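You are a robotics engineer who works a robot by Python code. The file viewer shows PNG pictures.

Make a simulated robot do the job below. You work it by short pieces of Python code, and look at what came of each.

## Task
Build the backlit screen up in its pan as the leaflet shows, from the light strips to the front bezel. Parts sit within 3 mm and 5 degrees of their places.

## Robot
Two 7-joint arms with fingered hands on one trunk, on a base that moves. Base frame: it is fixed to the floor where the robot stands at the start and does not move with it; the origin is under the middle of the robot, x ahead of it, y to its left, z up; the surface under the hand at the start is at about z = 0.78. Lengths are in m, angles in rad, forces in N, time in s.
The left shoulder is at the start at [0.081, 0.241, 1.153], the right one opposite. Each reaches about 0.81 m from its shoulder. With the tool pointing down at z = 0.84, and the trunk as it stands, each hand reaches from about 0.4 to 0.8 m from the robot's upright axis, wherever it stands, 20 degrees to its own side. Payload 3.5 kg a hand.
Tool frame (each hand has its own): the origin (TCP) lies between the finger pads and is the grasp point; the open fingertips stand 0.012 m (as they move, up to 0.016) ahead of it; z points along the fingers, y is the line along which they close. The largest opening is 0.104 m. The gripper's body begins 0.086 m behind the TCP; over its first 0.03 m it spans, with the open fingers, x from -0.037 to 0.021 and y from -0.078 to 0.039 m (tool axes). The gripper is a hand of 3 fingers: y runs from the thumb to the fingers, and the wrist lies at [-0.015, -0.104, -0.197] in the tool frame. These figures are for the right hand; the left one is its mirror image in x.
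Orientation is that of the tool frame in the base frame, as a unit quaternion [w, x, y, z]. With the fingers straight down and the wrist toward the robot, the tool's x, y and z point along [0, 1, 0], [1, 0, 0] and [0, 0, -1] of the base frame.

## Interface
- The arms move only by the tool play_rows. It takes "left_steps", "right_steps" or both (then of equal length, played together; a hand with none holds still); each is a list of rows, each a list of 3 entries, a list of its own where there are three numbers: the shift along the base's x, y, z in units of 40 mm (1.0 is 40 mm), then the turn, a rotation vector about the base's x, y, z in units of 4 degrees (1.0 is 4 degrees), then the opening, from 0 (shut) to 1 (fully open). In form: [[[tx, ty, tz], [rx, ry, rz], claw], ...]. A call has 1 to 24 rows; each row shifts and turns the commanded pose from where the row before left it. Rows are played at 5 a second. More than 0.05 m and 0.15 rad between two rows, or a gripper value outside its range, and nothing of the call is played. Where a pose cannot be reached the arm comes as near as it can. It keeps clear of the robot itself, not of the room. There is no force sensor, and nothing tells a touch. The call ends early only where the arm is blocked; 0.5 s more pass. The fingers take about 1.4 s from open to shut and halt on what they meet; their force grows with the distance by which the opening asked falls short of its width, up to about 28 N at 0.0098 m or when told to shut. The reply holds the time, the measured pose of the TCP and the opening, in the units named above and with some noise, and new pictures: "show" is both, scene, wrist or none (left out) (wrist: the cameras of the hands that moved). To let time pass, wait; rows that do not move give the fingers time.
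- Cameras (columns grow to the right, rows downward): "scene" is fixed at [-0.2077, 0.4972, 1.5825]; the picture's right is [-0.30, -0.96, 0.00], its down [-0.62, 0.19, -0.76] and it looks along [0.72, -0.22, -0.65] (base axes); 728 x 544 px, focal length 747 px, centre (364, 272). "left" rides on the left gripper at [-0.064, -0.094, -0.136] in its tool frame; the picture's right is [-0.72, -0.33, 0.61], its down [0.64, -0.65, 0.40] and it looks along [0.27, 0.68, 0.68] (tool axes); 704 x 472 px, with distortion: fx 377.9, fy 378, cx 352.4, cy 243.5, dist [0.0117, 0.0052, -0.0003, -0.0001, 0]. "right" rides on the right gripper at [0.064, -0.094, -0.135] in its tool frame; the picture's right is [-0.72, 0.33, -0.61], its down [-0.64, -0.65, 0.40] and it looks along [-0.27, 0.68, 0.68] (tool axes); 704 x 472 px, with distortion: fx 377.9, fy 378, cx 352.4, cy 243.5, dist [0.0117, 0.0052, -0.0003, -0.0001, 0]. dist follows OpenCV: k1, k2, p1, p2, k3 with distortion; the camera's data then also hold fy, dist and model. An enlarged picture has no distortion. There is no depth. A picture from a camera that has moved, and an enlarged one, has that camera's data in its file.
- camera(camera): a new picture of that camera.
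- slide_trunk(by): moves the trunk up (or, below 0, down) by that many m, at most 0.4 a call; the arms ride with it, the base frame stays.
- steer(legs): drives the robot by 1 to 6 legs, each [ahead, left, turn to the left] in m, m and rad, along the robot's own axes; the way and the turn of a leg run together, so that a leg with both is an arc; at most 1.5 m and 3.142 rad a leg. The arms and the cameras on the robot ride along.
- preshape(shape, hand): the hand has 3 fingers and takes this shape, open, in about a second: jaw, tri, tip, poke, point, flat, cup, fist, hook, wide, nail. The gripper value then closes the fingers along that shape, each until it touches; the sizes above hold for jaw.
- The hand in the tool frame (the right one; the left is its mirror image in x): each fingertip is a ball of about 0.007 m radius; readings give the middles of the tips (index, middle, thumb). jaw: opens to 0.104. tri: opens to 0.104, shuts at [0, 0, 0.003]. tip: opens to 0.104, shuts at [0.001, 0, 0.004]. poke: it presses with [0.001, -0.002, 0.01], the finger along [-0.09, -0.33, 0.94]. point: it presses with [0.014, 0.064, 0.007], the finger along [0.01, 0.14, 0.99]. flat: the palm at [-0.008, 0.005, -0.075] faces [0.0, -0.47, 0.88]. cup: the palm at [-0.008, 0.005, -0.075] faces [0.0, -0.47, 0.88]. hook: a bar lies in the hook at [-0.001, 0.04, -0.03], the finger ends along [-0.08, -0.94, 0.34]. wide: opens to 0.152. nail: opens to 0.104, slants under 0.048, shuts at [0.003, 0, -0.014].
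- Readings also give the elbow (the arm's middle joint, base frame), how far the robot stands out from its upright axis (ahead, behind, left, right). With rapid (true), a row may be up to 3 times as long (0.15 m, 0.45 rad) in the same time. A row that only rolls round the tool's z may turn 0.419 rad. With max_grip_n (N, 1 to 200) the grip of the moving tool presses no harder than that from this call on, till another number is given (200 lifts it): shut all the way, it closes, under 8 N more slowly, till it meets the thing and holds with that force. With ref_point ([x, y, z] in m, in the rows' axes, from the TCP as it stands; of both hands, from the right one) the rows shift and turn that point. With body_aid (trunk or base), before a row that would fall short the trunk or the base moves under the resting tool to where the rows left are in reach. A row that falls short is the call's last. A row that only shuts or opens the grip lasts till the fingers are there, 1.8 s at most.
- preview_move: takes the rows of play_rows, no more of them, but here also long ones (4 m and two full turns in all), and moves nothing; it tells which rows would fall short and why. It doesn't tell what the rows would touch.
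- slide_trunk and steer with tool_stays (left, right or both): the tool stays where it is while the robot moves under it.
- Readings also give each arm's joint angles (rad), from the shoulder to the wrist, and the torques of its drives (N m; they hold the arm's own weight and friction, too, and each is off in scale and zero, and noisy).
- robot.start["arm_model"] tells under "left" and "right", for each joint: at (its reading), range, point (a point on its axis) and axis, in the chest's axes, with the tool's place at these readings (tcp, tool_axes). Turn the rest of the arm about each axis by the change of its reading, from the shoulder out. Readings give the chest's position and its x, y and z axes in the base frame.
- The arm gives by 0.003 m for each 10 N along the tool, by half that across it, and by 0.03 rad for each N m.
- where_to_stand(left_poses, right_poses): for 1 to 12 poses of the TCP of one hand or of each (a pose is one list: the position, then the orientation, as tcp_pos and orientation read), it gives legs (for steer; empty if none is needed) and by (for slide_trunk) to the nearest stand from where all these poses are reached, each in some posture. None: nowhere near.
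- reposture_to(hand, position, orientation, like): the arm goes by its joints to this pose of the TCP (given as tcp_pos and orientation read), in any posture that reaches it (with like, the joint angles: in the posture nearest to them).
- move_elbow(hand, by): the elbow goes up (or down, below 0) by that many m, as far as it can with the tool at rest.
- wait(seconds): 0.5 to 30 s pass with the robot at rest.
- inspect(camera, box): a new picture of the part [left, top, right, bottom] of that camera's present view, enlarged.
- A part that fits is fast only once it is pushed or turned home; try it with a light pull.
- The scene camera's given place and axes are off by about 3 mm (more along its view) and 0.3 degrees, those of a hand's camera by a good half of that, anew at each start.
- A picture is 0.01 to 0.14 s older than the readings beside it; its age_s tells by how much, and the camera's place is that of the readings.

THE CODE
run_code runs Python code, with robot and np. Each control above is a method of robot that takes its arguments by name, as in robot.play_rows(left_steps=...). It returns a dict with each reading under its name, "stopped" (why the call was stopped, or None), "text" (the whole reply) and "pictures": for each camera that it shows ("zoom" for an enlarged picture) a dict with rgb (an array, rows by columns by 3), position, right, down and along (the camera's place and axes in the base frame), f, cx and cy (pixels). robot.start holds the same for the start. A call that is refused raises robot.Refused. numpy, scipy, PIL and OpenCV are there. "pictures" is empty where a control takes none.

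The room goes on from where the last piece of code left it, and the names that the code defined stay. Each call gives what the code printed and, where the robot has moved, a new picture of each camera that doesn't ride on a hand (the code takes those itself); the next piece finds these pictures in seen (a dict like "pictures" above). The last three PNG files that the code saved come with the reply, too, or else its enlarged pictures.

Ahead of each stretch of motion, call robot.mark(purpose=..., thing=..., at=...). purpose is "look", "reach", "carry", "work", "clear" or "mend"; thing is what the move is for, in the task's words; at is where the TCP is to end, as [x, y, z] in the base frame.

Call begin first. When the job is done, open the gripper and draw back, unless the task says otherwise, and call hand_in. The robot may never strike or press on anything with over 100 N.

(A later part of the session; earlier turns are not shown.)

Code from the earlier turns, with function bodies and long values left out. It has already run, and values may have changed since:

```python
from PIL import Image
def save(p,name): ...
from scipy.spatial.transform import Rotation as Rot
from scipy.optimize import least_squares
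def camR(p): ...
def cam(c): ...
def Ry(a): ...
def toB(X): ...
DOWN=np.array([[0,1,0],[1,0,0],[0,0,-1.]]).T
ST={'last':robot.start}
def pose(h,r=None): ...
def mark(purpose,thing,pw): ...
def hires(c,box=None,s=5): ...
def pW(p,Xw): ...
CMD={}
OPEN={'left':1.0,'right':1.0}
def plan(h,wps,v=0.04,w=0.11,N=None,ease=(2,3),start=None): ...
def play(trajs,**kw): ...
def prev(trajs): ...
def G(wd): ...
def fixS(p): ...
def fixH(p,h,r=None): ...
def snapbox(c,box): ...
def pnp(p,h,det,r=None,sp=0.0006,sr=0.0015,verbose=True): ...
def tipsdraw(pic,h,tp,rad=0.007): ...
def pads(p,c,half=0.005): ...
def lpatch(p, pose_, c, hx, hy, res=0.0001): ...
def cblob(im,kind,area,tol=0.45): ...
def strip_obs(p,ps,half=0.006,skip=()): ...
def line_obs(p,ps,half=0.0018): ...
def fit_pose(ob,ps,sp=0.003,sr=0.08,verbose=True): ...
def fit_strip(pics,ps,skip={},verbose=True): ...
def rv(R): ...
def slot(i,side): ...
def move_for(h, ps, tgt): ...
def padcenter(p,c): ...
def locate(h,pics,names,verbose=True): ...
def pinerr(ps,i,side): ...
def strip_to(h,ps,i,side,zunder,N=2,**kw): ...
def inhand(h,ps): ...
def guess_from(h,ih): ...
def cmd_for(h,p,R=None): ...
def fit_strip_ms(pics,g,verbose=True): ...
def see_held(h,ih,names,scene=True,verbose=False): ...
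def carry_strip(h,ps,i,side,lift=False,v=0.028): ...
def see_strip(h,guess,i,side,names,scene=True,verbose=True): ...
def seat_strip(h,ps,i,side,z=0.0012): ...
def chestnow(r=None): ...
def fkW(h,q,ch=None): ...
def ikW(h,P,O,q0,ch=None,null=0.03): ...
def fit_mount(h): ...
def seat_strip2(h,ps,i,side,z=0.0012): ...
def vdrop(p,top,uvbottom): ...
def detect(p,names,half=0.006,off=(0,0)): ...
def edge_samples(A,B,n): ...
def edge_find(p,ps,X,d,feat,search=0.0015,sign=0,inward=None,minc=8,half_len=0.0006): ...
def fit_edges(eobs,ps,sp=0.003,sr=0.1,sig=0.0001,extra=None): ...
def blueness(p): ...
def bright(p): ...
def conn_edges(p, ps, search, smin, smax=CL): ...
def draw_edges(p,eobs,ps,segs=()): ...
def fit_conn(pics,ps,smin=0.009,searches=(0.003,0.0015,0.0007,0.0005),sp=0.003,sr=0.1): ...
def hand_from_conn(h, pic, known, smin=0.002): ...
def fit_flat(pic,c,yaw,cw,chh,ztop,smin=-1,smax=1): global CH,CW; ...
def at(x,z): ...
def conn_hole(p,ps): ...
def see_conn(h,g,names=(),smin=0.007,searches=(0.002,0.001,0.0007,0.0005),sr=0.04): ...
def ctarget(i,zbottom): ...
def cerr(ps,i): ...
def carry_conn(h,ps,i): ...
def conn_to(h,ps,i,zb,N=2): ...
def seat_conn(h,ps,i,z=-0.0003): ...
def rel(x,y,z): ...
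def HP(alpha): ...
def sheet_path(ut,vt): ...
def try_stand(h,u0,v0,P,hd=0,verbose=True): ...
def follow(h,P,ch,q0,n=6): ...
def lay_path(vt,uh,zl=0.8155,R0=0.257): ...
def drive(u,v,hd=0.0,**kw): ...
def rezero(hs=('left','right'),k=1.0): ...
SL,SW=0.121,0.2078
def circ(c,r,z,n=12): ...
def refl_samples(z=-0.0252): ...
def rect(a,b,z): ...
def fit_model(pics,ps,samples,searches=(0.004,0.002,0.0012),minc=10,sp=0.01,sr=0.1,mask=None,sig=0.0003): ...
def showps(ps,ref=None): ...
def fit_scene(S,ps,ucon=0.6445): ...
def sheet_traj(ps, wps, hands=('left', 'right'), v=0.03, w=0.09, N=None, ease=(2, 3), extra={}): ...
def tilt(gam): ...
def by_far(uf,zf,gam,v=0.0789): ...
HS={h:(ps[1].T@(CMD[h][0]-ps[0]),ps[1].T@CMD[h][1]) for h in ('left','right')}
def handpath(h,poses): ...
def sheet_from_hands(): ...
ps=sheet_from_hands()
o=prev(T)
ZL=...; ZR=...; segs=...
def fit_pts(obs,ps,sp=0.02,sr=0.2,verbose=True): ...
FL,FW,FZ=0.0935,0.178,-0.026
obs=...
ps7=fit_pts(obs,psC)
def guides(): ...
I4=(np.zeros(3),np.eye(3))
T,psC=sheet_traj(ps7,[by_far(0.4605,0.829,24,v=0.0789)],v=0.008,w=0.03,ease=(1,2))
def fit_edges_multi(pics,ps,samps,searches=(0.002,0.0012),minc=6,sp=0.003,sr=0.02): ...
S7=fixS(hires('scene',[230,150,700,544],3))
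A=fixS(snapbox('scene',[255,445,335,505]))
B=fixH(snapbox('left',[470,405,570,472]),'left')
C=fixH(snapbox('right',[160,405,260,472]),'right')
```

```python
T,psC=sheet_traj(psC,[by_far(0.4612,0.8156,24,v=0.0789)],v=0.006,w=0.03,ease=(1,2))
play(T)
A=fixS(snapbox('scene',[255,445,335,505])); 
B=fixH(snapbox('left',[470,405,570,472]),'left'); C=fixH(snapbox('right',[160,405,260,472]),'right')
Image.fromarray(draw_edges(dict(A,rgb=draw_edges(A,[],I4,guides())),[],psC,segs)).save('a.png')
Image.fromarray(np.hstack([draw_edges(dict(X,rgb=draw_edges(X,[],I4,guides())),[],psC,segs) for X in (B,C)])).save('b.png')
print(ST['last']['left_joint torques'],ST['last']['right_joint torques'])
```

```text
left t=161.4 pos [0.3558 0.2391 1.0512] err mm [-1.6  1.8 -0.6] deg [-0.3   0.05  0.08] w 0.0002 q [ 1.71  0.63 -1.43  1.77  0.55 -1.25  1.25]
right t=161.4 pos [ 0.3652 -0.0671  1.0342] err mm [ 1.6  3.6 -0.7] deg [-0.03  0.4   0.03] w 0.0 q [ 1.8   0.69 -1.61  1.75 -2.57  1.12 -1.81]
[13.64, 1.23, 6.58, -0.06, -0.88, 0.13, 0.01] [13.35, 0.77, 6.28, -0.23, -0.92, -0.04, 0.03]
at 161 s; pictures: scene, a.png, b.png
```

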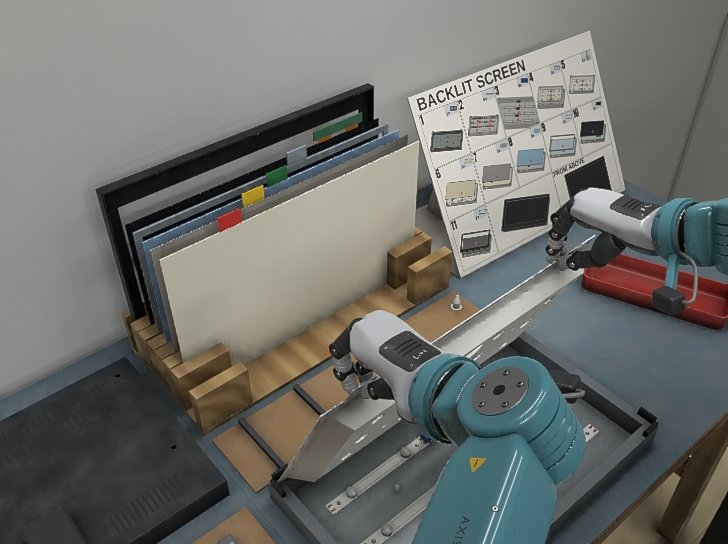

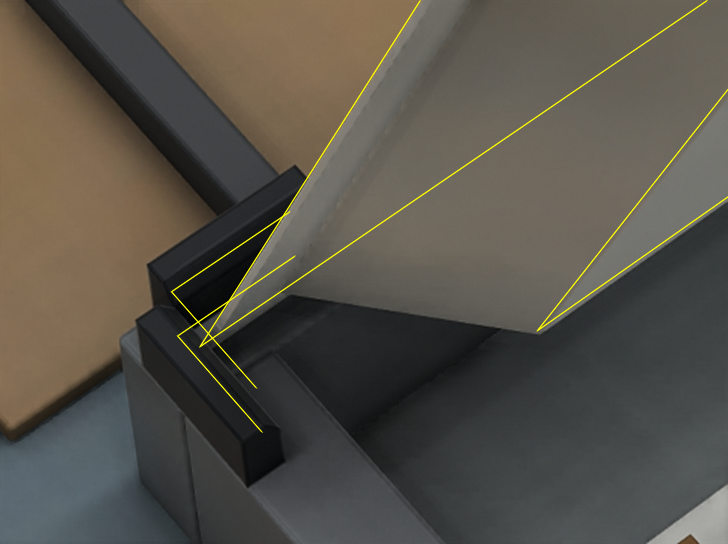

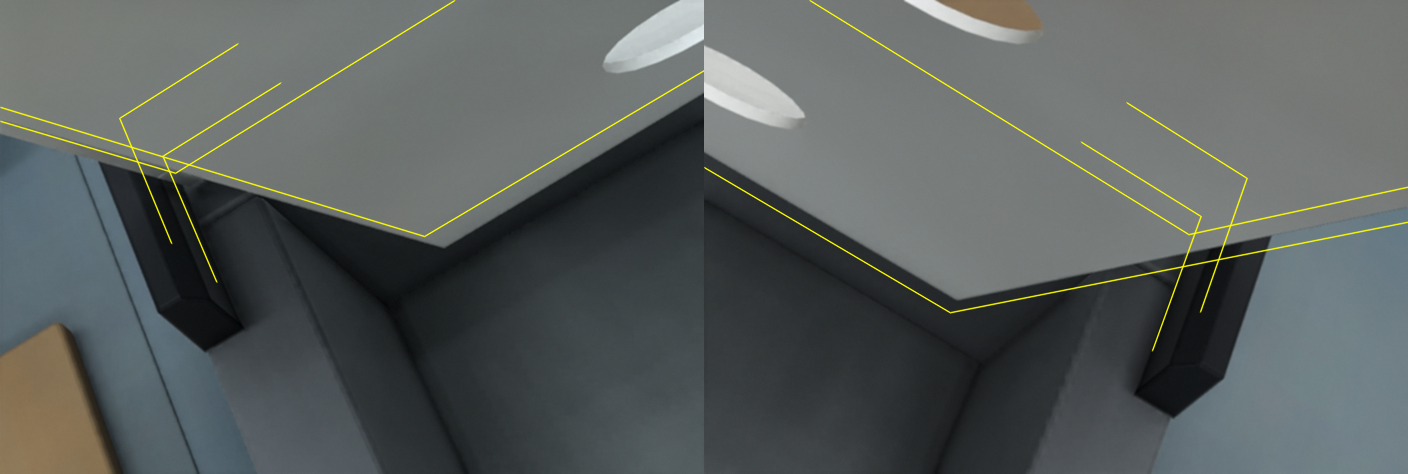

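```python
psRim=psC
park=np.array([0.27,-0.225,1.02])
mark('clear','reflector',park)
p0,R0=CMD['right']; up=-R0[:,2]
tr=[(p0,R0,G(0.016))]; play({'right':tr})
tr=plan('right',[(p0+up*0.035,R0,G(0.02),0.012),(p0+up*0.035+[-0.02,-0.11,0],HP(15),G(0.02),0.04),(park,DOWN,G(0.02))],v=0.035)
o=prev({'right':tr})
if 'every row' in o['text']: play({'right':tr})
S8=fixS(hires('scene',[230,150,700,544],3)); Image.fromarray(draw_edges(S8,[],psRim,segs)).save('a.png')
pr=fixH(cam('right'),'right'); Image.fromarray(draw_edges(pr,[],psRim,segs)).save('b.png')
```

```text
right t=162.8 pos [ 0.3652 -0.0674  1.0344] err mm [ 1.6  3.3 -0.5] deg [-0.03  0.4   0.03] w 0.0138 q [ 1.8   0.69 -1.61  1.75 -2.57  1.12 -1.81]
every row is in reach
right fingertips at the last pose, as now bent (base frame): [[0.347, -0.087, 1.015], [0.354, -0.102, 1.015], [0.321, -0.104, 1.016]]
right t=165.1 pos [ 0.2696 -0.223   1.0174] err mm [-0.4  2.  -2.6] deg [-0.25 -0.03  0.1 ] w 0.0181 q [ 1.92  1.08 -1.6   1.79 -1.9   1.2  -2.37]
at 165 s; pictures: scene, a.png, b.png
```

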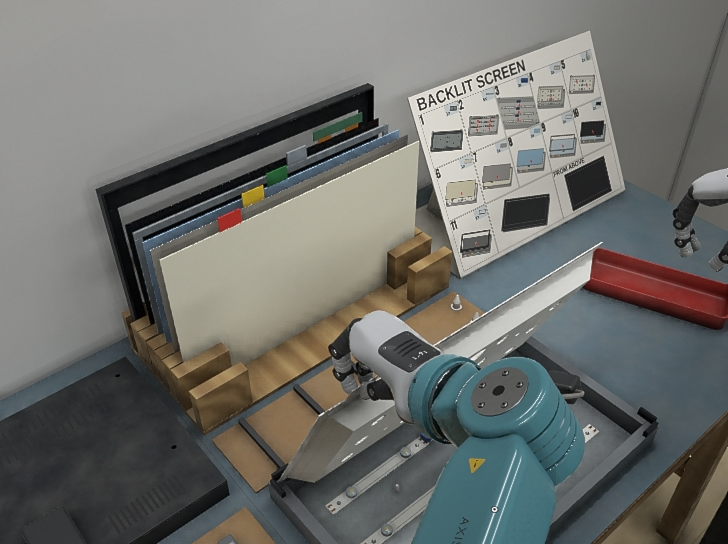

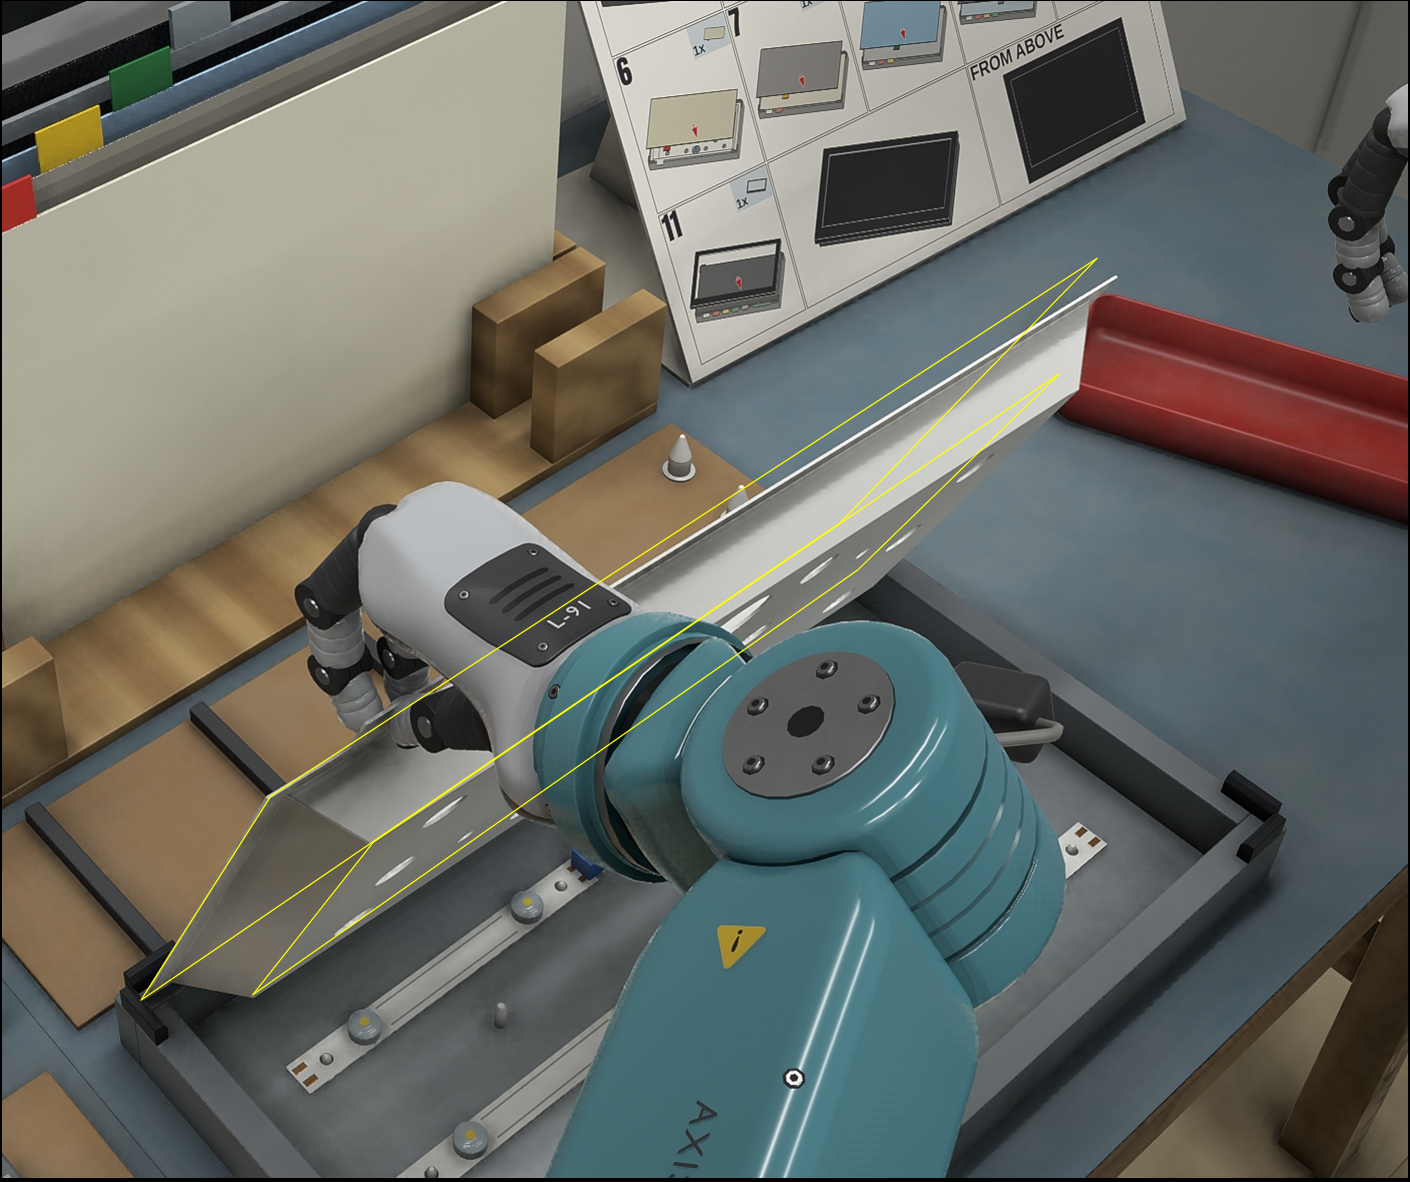

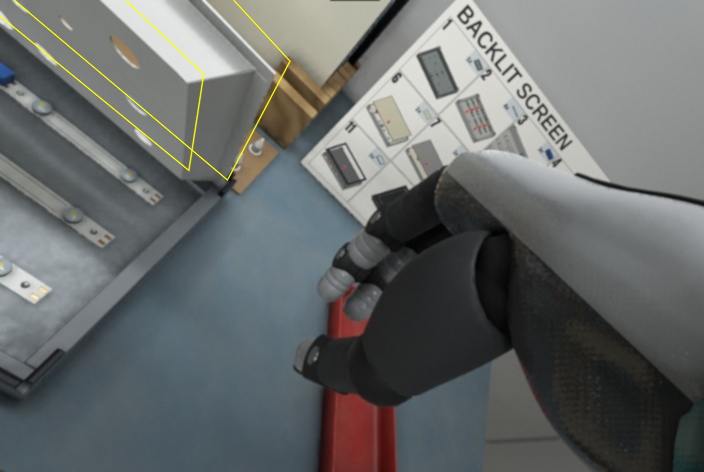

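```python
ZR=fixH(hires('right',[60,0,320,240],5),'right'); save(ZR,'b.png')
ZL=fixH(hires('left',[300,100,704,472],3),'left'); save(ZL,'c.png')
A=fixS(snapbox('scene',[255,445,335,505])); save(A,'a.png')
```

```text
at 165 s; pictures: b.png, c.png, a.png
```

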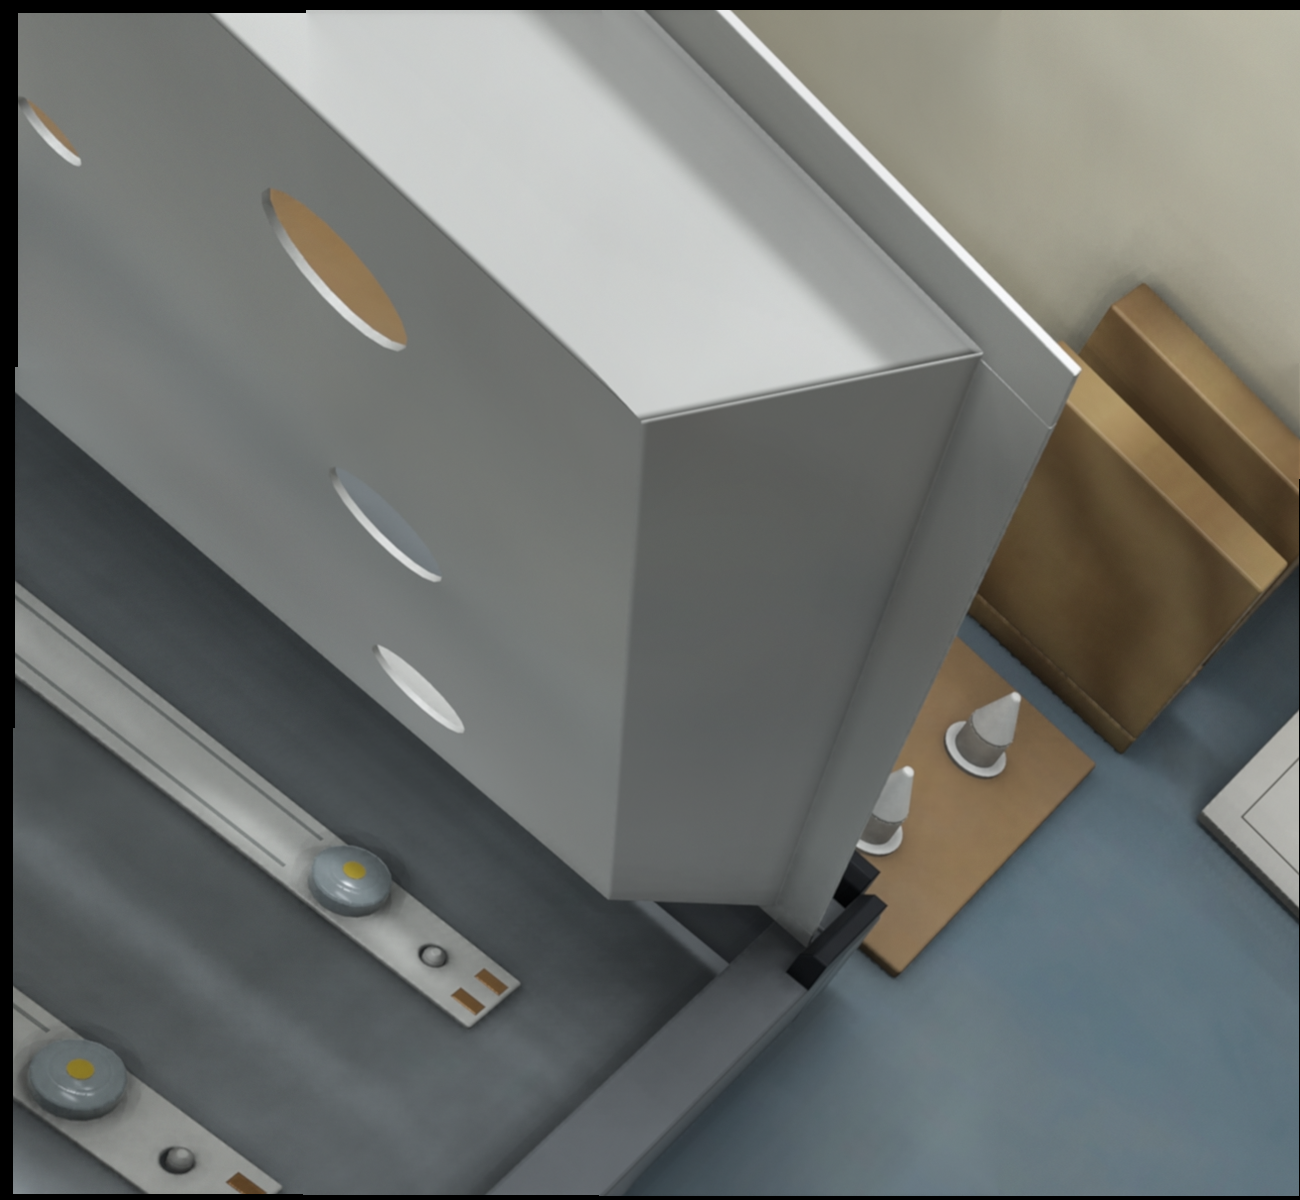

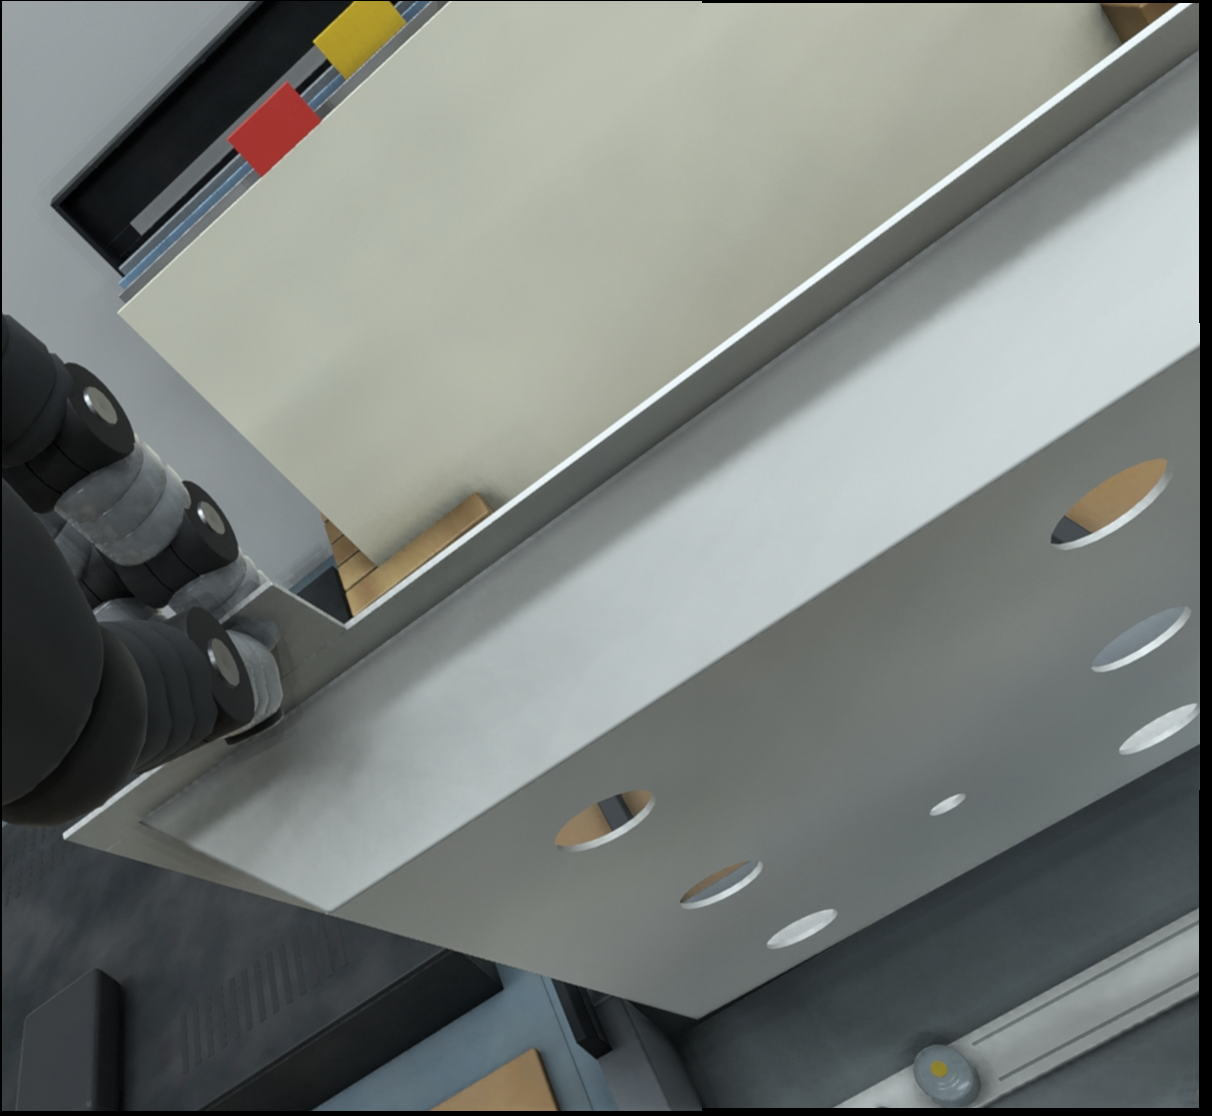

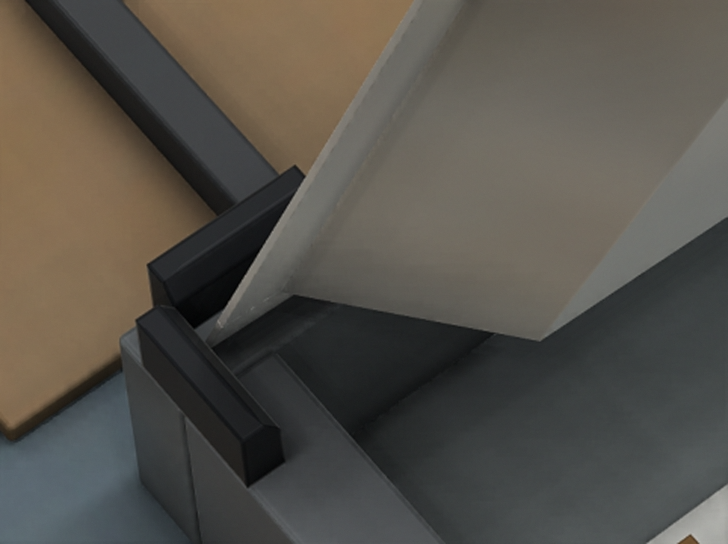

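```python
obs=[(S8,(-SL,SW,0),(269,797)),(S8,(-FL,FW,FZ),(372,843)),(S8,(-SL,-SW,0),(1116,277)),(S8,(-FL,-FW,FZ),(1079,391)),(A,(FL,FW,FZ),(541,340)),
(ZL,(-SL,SW,0),(64,835)),(ZL,(-FL,FW,FZ),(328,913)),(ZL,(FL,FW,FZ),(701,1019)),(ZR,(-FL,-FW,FZ),(642,420)),(ZR,(FL,-FW,FZ),(610,898)),(ZR,(-SL,-SW,0),(1078,373)),(ZR,(SL,-SW,0),(812,942))]
ps8=fit_pts(obs,psRim); showps(ps8); showps(psRim)
print(np.degrees(Rot.from_matrix(psRim[1].T@ps8[1]).as_rotvec()))
print('tcp in sheet',ps8[1].T@(pose('left')[0]-ps8[0]),psRim[1].T@(CMD['left'][0]-psRim[0]))
```

```text
res mm [0.17 1.2  0.85 0.5  1.09 1.04 2.01 1.31 0.39 1.22 1.38 1.43]
centre [0.4061 0.0781 0.9239] tilt Y, X, Z [66.25  1.56 -0.48]
   farL [0.4607 0.2848 0.8138]
   farR [ 0.4489 -0.1306  0.8124]
   nearL [0.3633 0.2868 1.0353]
   nearR [ 0.3515 -0.1286  1.034 ]
centre [0.412  0.0789 0.9261] tilt Y, X, Z [66.  0.  0.]
   farL [0.4612 0.2867 0.8156]
   farR [ 0.4612 -0.1289  0.8156]
   nearL [0.3628 0.2867 1.0367]
   nearR [ 0.3628 -0.1289  1.0367]
[ 1.5578  0.2569 -0.4808]
tcp in sheet [-0.1384  0.1605  0.0007] [-0.137   0.1584  0.0013]
at 165 s; pictures: none, as the robot has not moved
```

```python
def arc(h,ps,g0,g1,f,w=0.09,ease=(2,3),pl=None,Rl=None):
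    # f(gam)->(uf,v,zf,lag)
    pl=ps[1].T@(CMD[h][0]-ps[0]) if pl is None else pl; Rl=ps[1].T@CMD[h][1] if Rl is None else Rl
    L=abs(np.radians(g1-g0))/w; N=max(1,int(np.ceil(L+(ease[0]+ease[1])/2*min(1,L/2))))
    sp=np.array([min(1,(k+1)/(ease[0]+1),(N-k)/(ease[1]+1)) for k in range(N)]); gs=g0+(g1-g0)*np.cumsum(sp)/sp.sum()
    tr=[]
    for g in gs:
        uf,v,zf,lag=f(g); c,R=by_far(uf,zf,g,v); tr.append((c+R@pl,Ry(np.radians(lag))@R@Rl,OPEN[h]))
    return tr,(c,R)
PL=psRim[1].T@(CMD['left'][0]-psRim[0]); RL=psRim[1].T@CMD['left'][1]
f=lambda g:(np.interp(g,[24,62],[0.4612,0.4618]),np.interp(g,[24,40],[0.0789,0.078]),0.8156,np.interp(g,[24,50,90],[0,0,12]))
tr,psC=arc('left',psRim,24,62,f,w=0.07)
mark('carry','reflector',[0.205,0.2385,0.817])
o=prev({'left':tr}); print(len(tr))
if 'every row' in o['text']:
    play({'left':tr})
    S8=fixS(hires('scene',[230,200,700,544],3)); Image.fromarray(draw_edges(S8,[],psC,segs)).save('a.png')
    ZR=fixH(hires('right',[0,60,300,420],3),'right'); Image.fromarray(draw_edges(ZR,[],psC,segs)).save('b.png')
```

```text
every row is in reach
left fingertips at the last pose, as now bent (base frame): [[0.129, 0.307, 0.939], [0.124, 0.323, 0.941], [0.121, 0.31, 0.932]]
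12
left t=167.9 pos [0.2338 0.2397 0.9383] err mm [-0.8  3.3  0.4] deg [-0.13 -0.31  0.08] w 0.0002 q [ 1.2   0.73 -1.79  2.14 -0.81 -1.57  1.81]
at 168 s; pictures: scene, a.png, b.png
```

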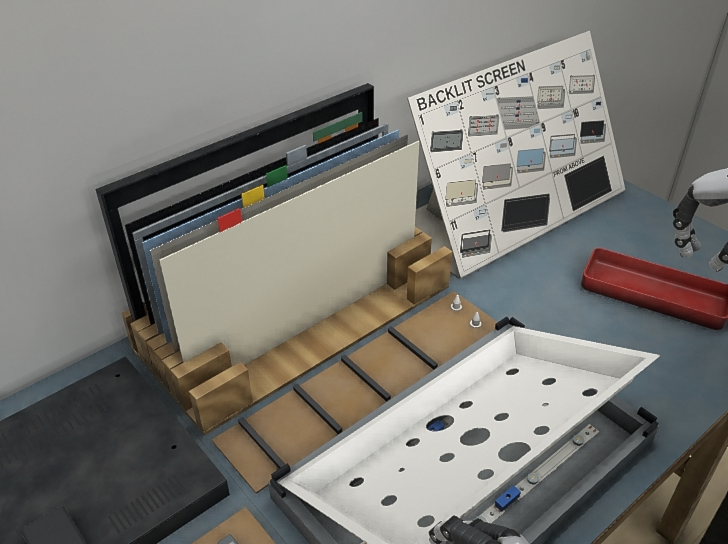

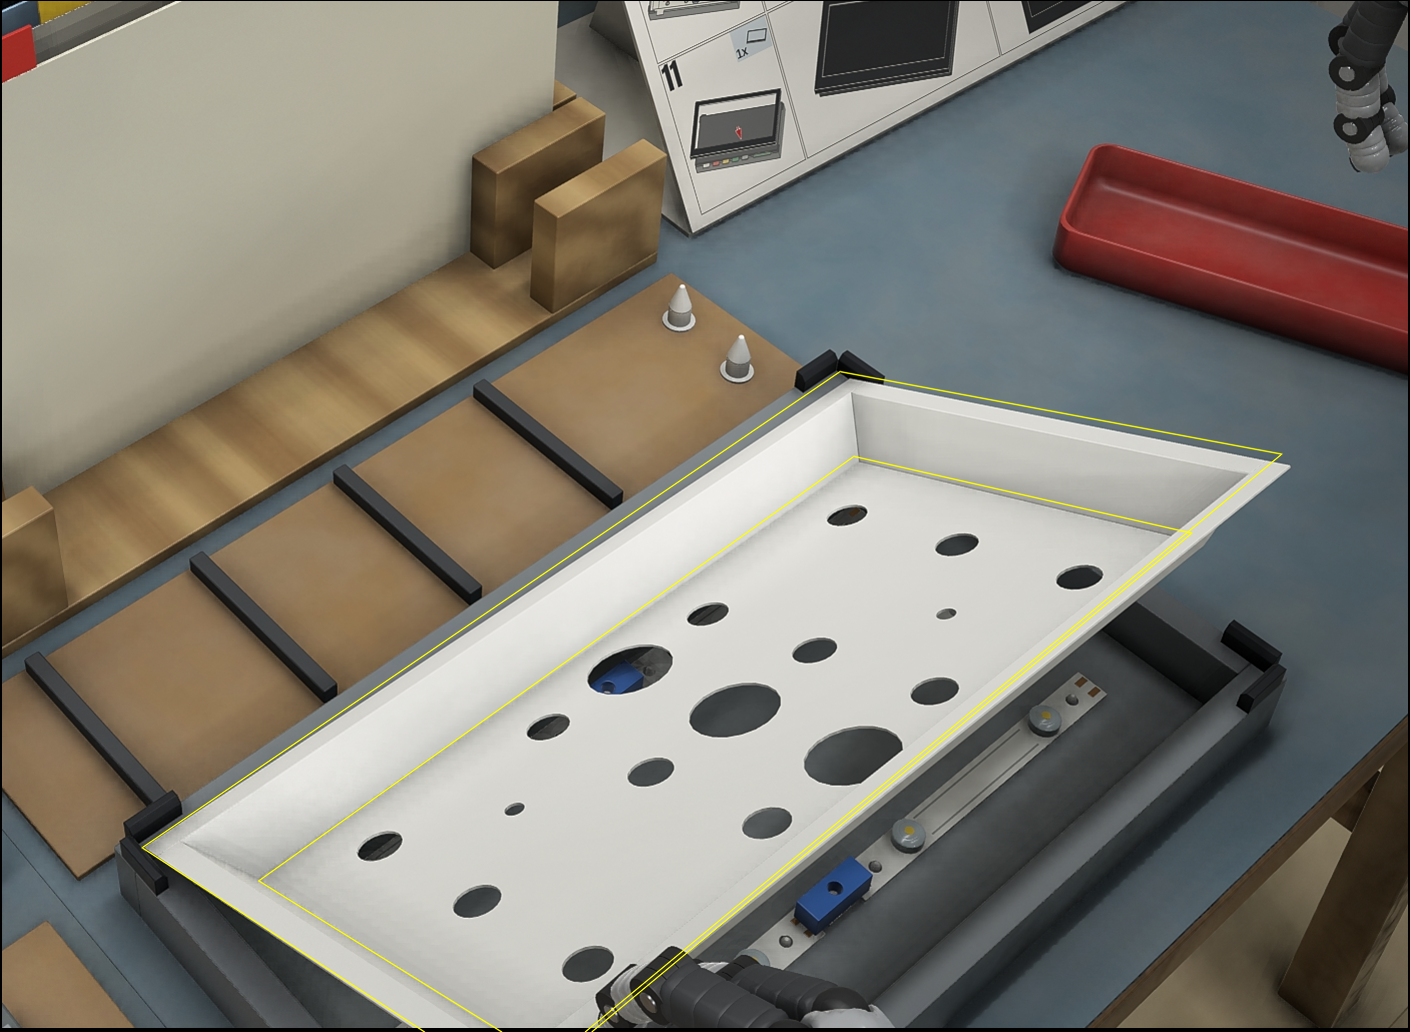

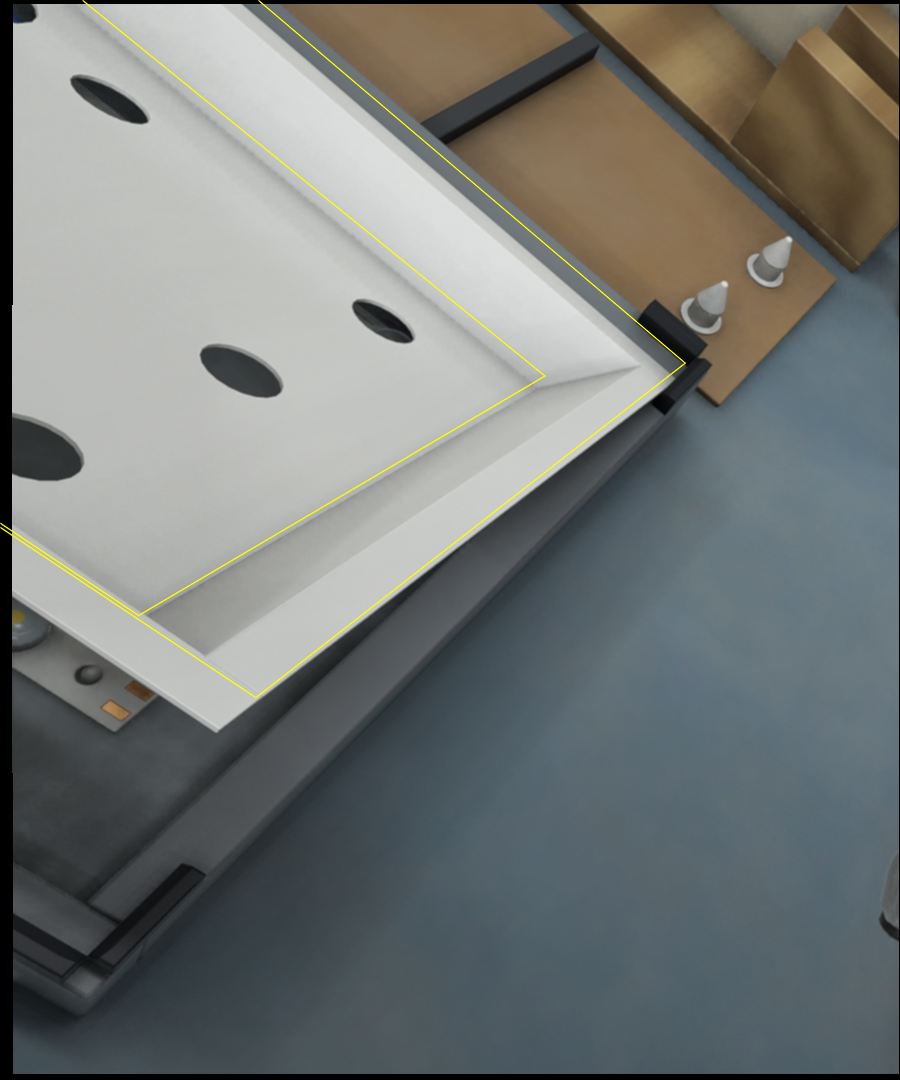

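```python
obs=[(S8,(SL,SW,0.001),(143,847)),(S8,(-SL,-SW,0.001),(1290,466)),(S8,(SL,-SW,0.001),(851,377)),(ZR,(-SL,-SW,0.001),(217,730)),(ZR,(SL,-SW,0.001),(675,376))]
for (x,y),uv in (((0.0645,0.137),(380,846)),((0,0.137),(477,901)),((-0.0645,0.137),(588,963)),((0.0645,-0.137),(847,515)),((0,-0.137),(957,544)),((-0.0645,-0.137),(1079,577))): obs.append((S8,(x,y,-0.025),uv))
obs+=[(ZR,(0.0645,-0.137,-0.025),(383,321)),(ZR,(0,-0.137,-0.025),(241,370)),(ZR,(0.0645,-0.047,-0.025),(110,99))]
ps9=fit_pts(obs,psC); showps(ps9)
def flange_samples(z=0.001,n=14):
    out=[]
    for A_,B_ in rect(SL,SW,z):
        A_=np.array(A_);B_=np.array(B_); out+=edge_samples(A_+(B_-A_)*0.1,A_+(B_-A_)*0.9,n)
    return out
ps9,eo,res=fit_model([S8,ZR],ps9,refl_samples(-0.025)+flange_samples(),searches=(0.002,0.0012),sp=0.003,sr=0.02); showps(ps9); print(len(eo),np.median(np.abs(res))*1e3)
print('tcp in sheet',ps9[1].T@(pose('left')[0]-ps9[0]))
Image.fromarray(draw_edges(S8,eo,ps9,segs)).save('a.png')
A=fixS(snapbox('scene',[255,445,335,505])); B=fixS(snapbox('scene',[475,300,555,360])); C=fixH(snapbox('right',[190,150,270,210]),'right')
Image.fromarray(np.hstack([draw_edges(dict(X,rgb=draw_edges(X,[],I4,guides())),[],ps9,rect(SL,SW,0.001)) for X in (A,B)])).save('b.png'); save(C,'c.png')
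```

```text
res mm [0.97 0.58 0.87 1.18 0.89 0.53 0.27 0.42 1.08 0.82 0.61 0.57 0.73 0.51]
centre [0.3515 0.0779 0.8707] tilt Y, X, Z [27.9   0.58 -0.58]
   farL [0.4613 0.2844 0.8149]
   farR [ 0.4556 -0.1312  0.8132]
   nearL [0.2475 0.2869 0.9281]
   nearR [ 0.2418 -0.1287  0.9264]
centre [0.3519 0.0774 0.8702] tilt Y, X, Z [27.96  0.53 -0.55]
   farL [0.4615 0.284  0.8142]
   farR [ 0.4561 -0.1316  0.8127]
   nearL [0.2477 0.2863 0.9277]
   nearR [ 0.2424 -0.1292  0.9262]
309 0.3557427311349567
tcp in sheet [-0.1379  0.161   0.0033]
at 168 s; pictures: a.png, b.png, c.png
```

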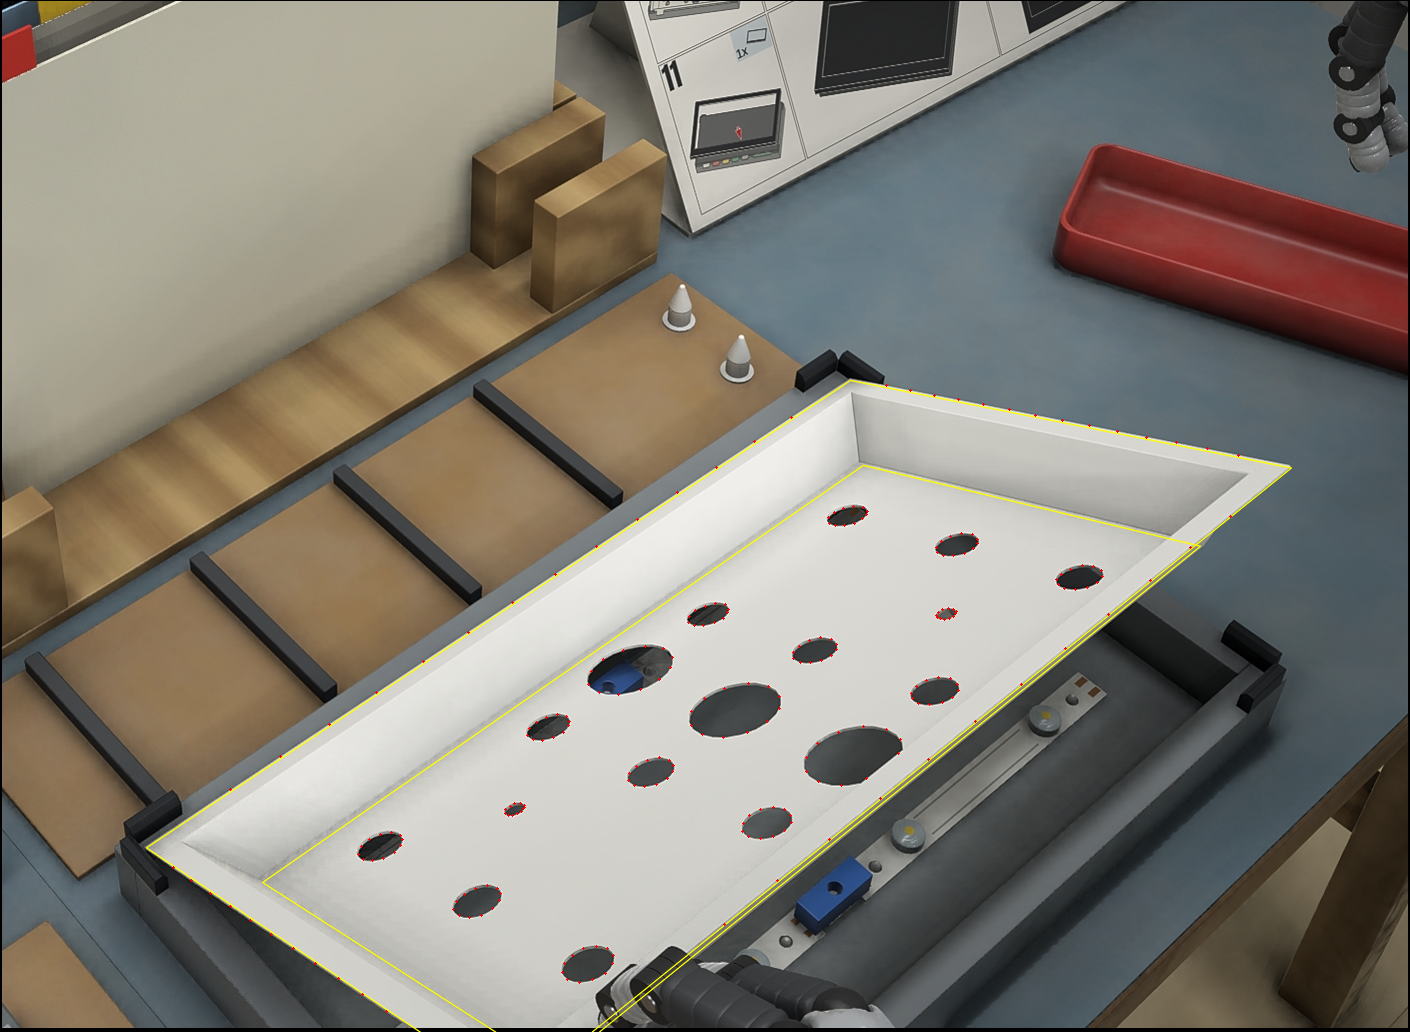

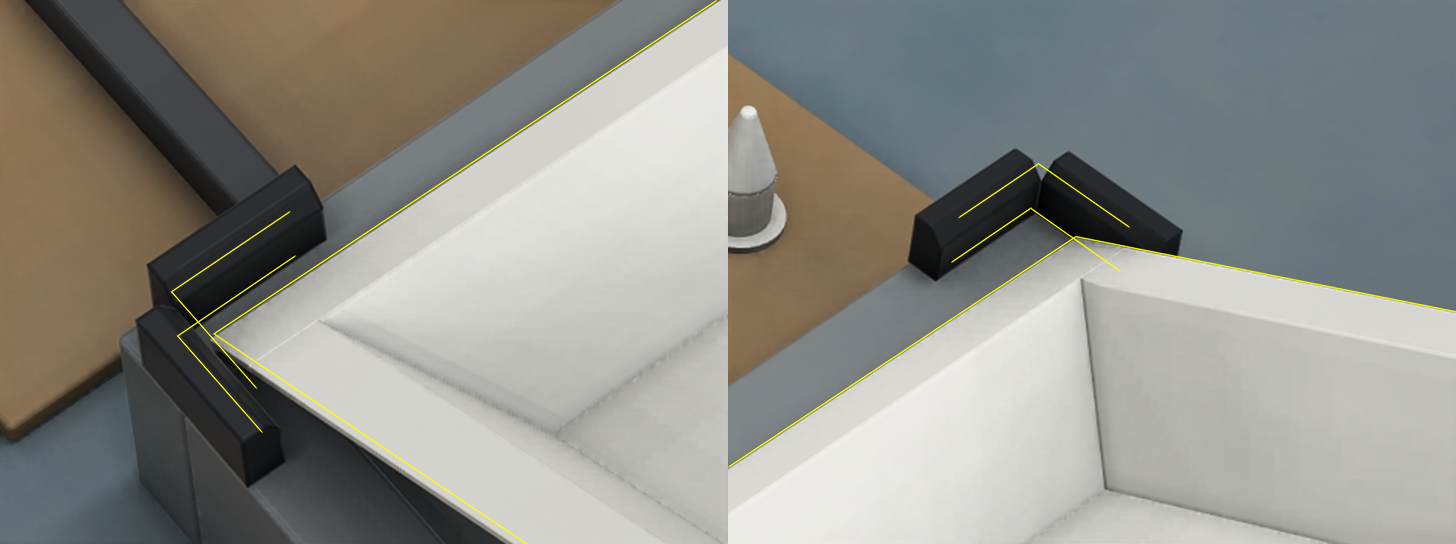

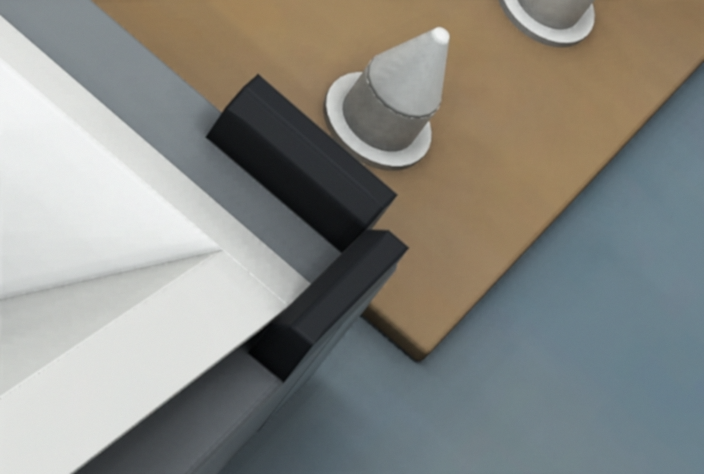

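```python
f=lambda g:(np.interp(g,[62,76],[0.4618,0.4638]),np.interp(g,[62,74],[0.078,0.0757]),0.8156,np.interp(g,[24,50,90],[0,0,12]))
tr,psC=arc('left',psRim,62,83,f,w=0.06,pl=PL,Rl=RL)
o=prev({'left':tr}); print(len(tr))
psN=by_far(0.4638,0.8150,83,0.078)
def look_flat(psN,samples,name='a.png'):
    S=fixS(hires('scene',[230,280,700,544],3)); ZR=fixH(hires('right',[0,60,300,440],3),'right')
    ps,eo,res=fit_model([S,ZR],psN,samples,searches=(0.005,0.002,0.0012),sp=0.004,sr=0.02); showps(ps); print(len(eo),np.median(np.abs(res))*1e3)
    Image.fromarray(draw_edges(S,eo,ps,rect(SL,SW,0.001))).save(name)
    return ps,S,ZR,eo
if 'every row' in o['text']:
    play({'left':tr})
    ps9,S9,ZR,eo=look_flat(psN,refl_samples(-0.025)+flange_samples())
    Image.fromarray(draw_edges(dict(ZR,rgb=draw_edges(ZR,[],I4,guides())),eo,ps9,rect(SL,SW,0.001))).save('b.png')
    save(cam('left'),'c.png')
```

```text
every row is in reach
left fingertips at the last pose, as now bent (base frame): [[0.105, 0.294, 0.851], [0.099, 0.309, 0.852], [0.1, 0.299, 0.842]]
9
left t=170.3 pos [0.2063 0.2334 0.8467] err mm [-1.5 -0.7 -1.6] deg [-0.18 -0.06 -0.41] w 0.0002 q [ 0.97  0.56 -1.93  1.7  -1.24 -1.73  2.1 ]
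centre [0.343  0.0762 0.8281] tilt Y, X, Z [ 7.19 -0.08  0.39]
   farL [0.4616 0.2848 0.8128]
   farR [ 0.4644 -0.1308  0.8131]
   nearL [0.2215 0.2831 0.8431]
   nearR [ 0.2244 -0.1324  0.8434]
301 0.33873621073316273
at 170 s; pictures: scene, a.png, b.png, c.png
```

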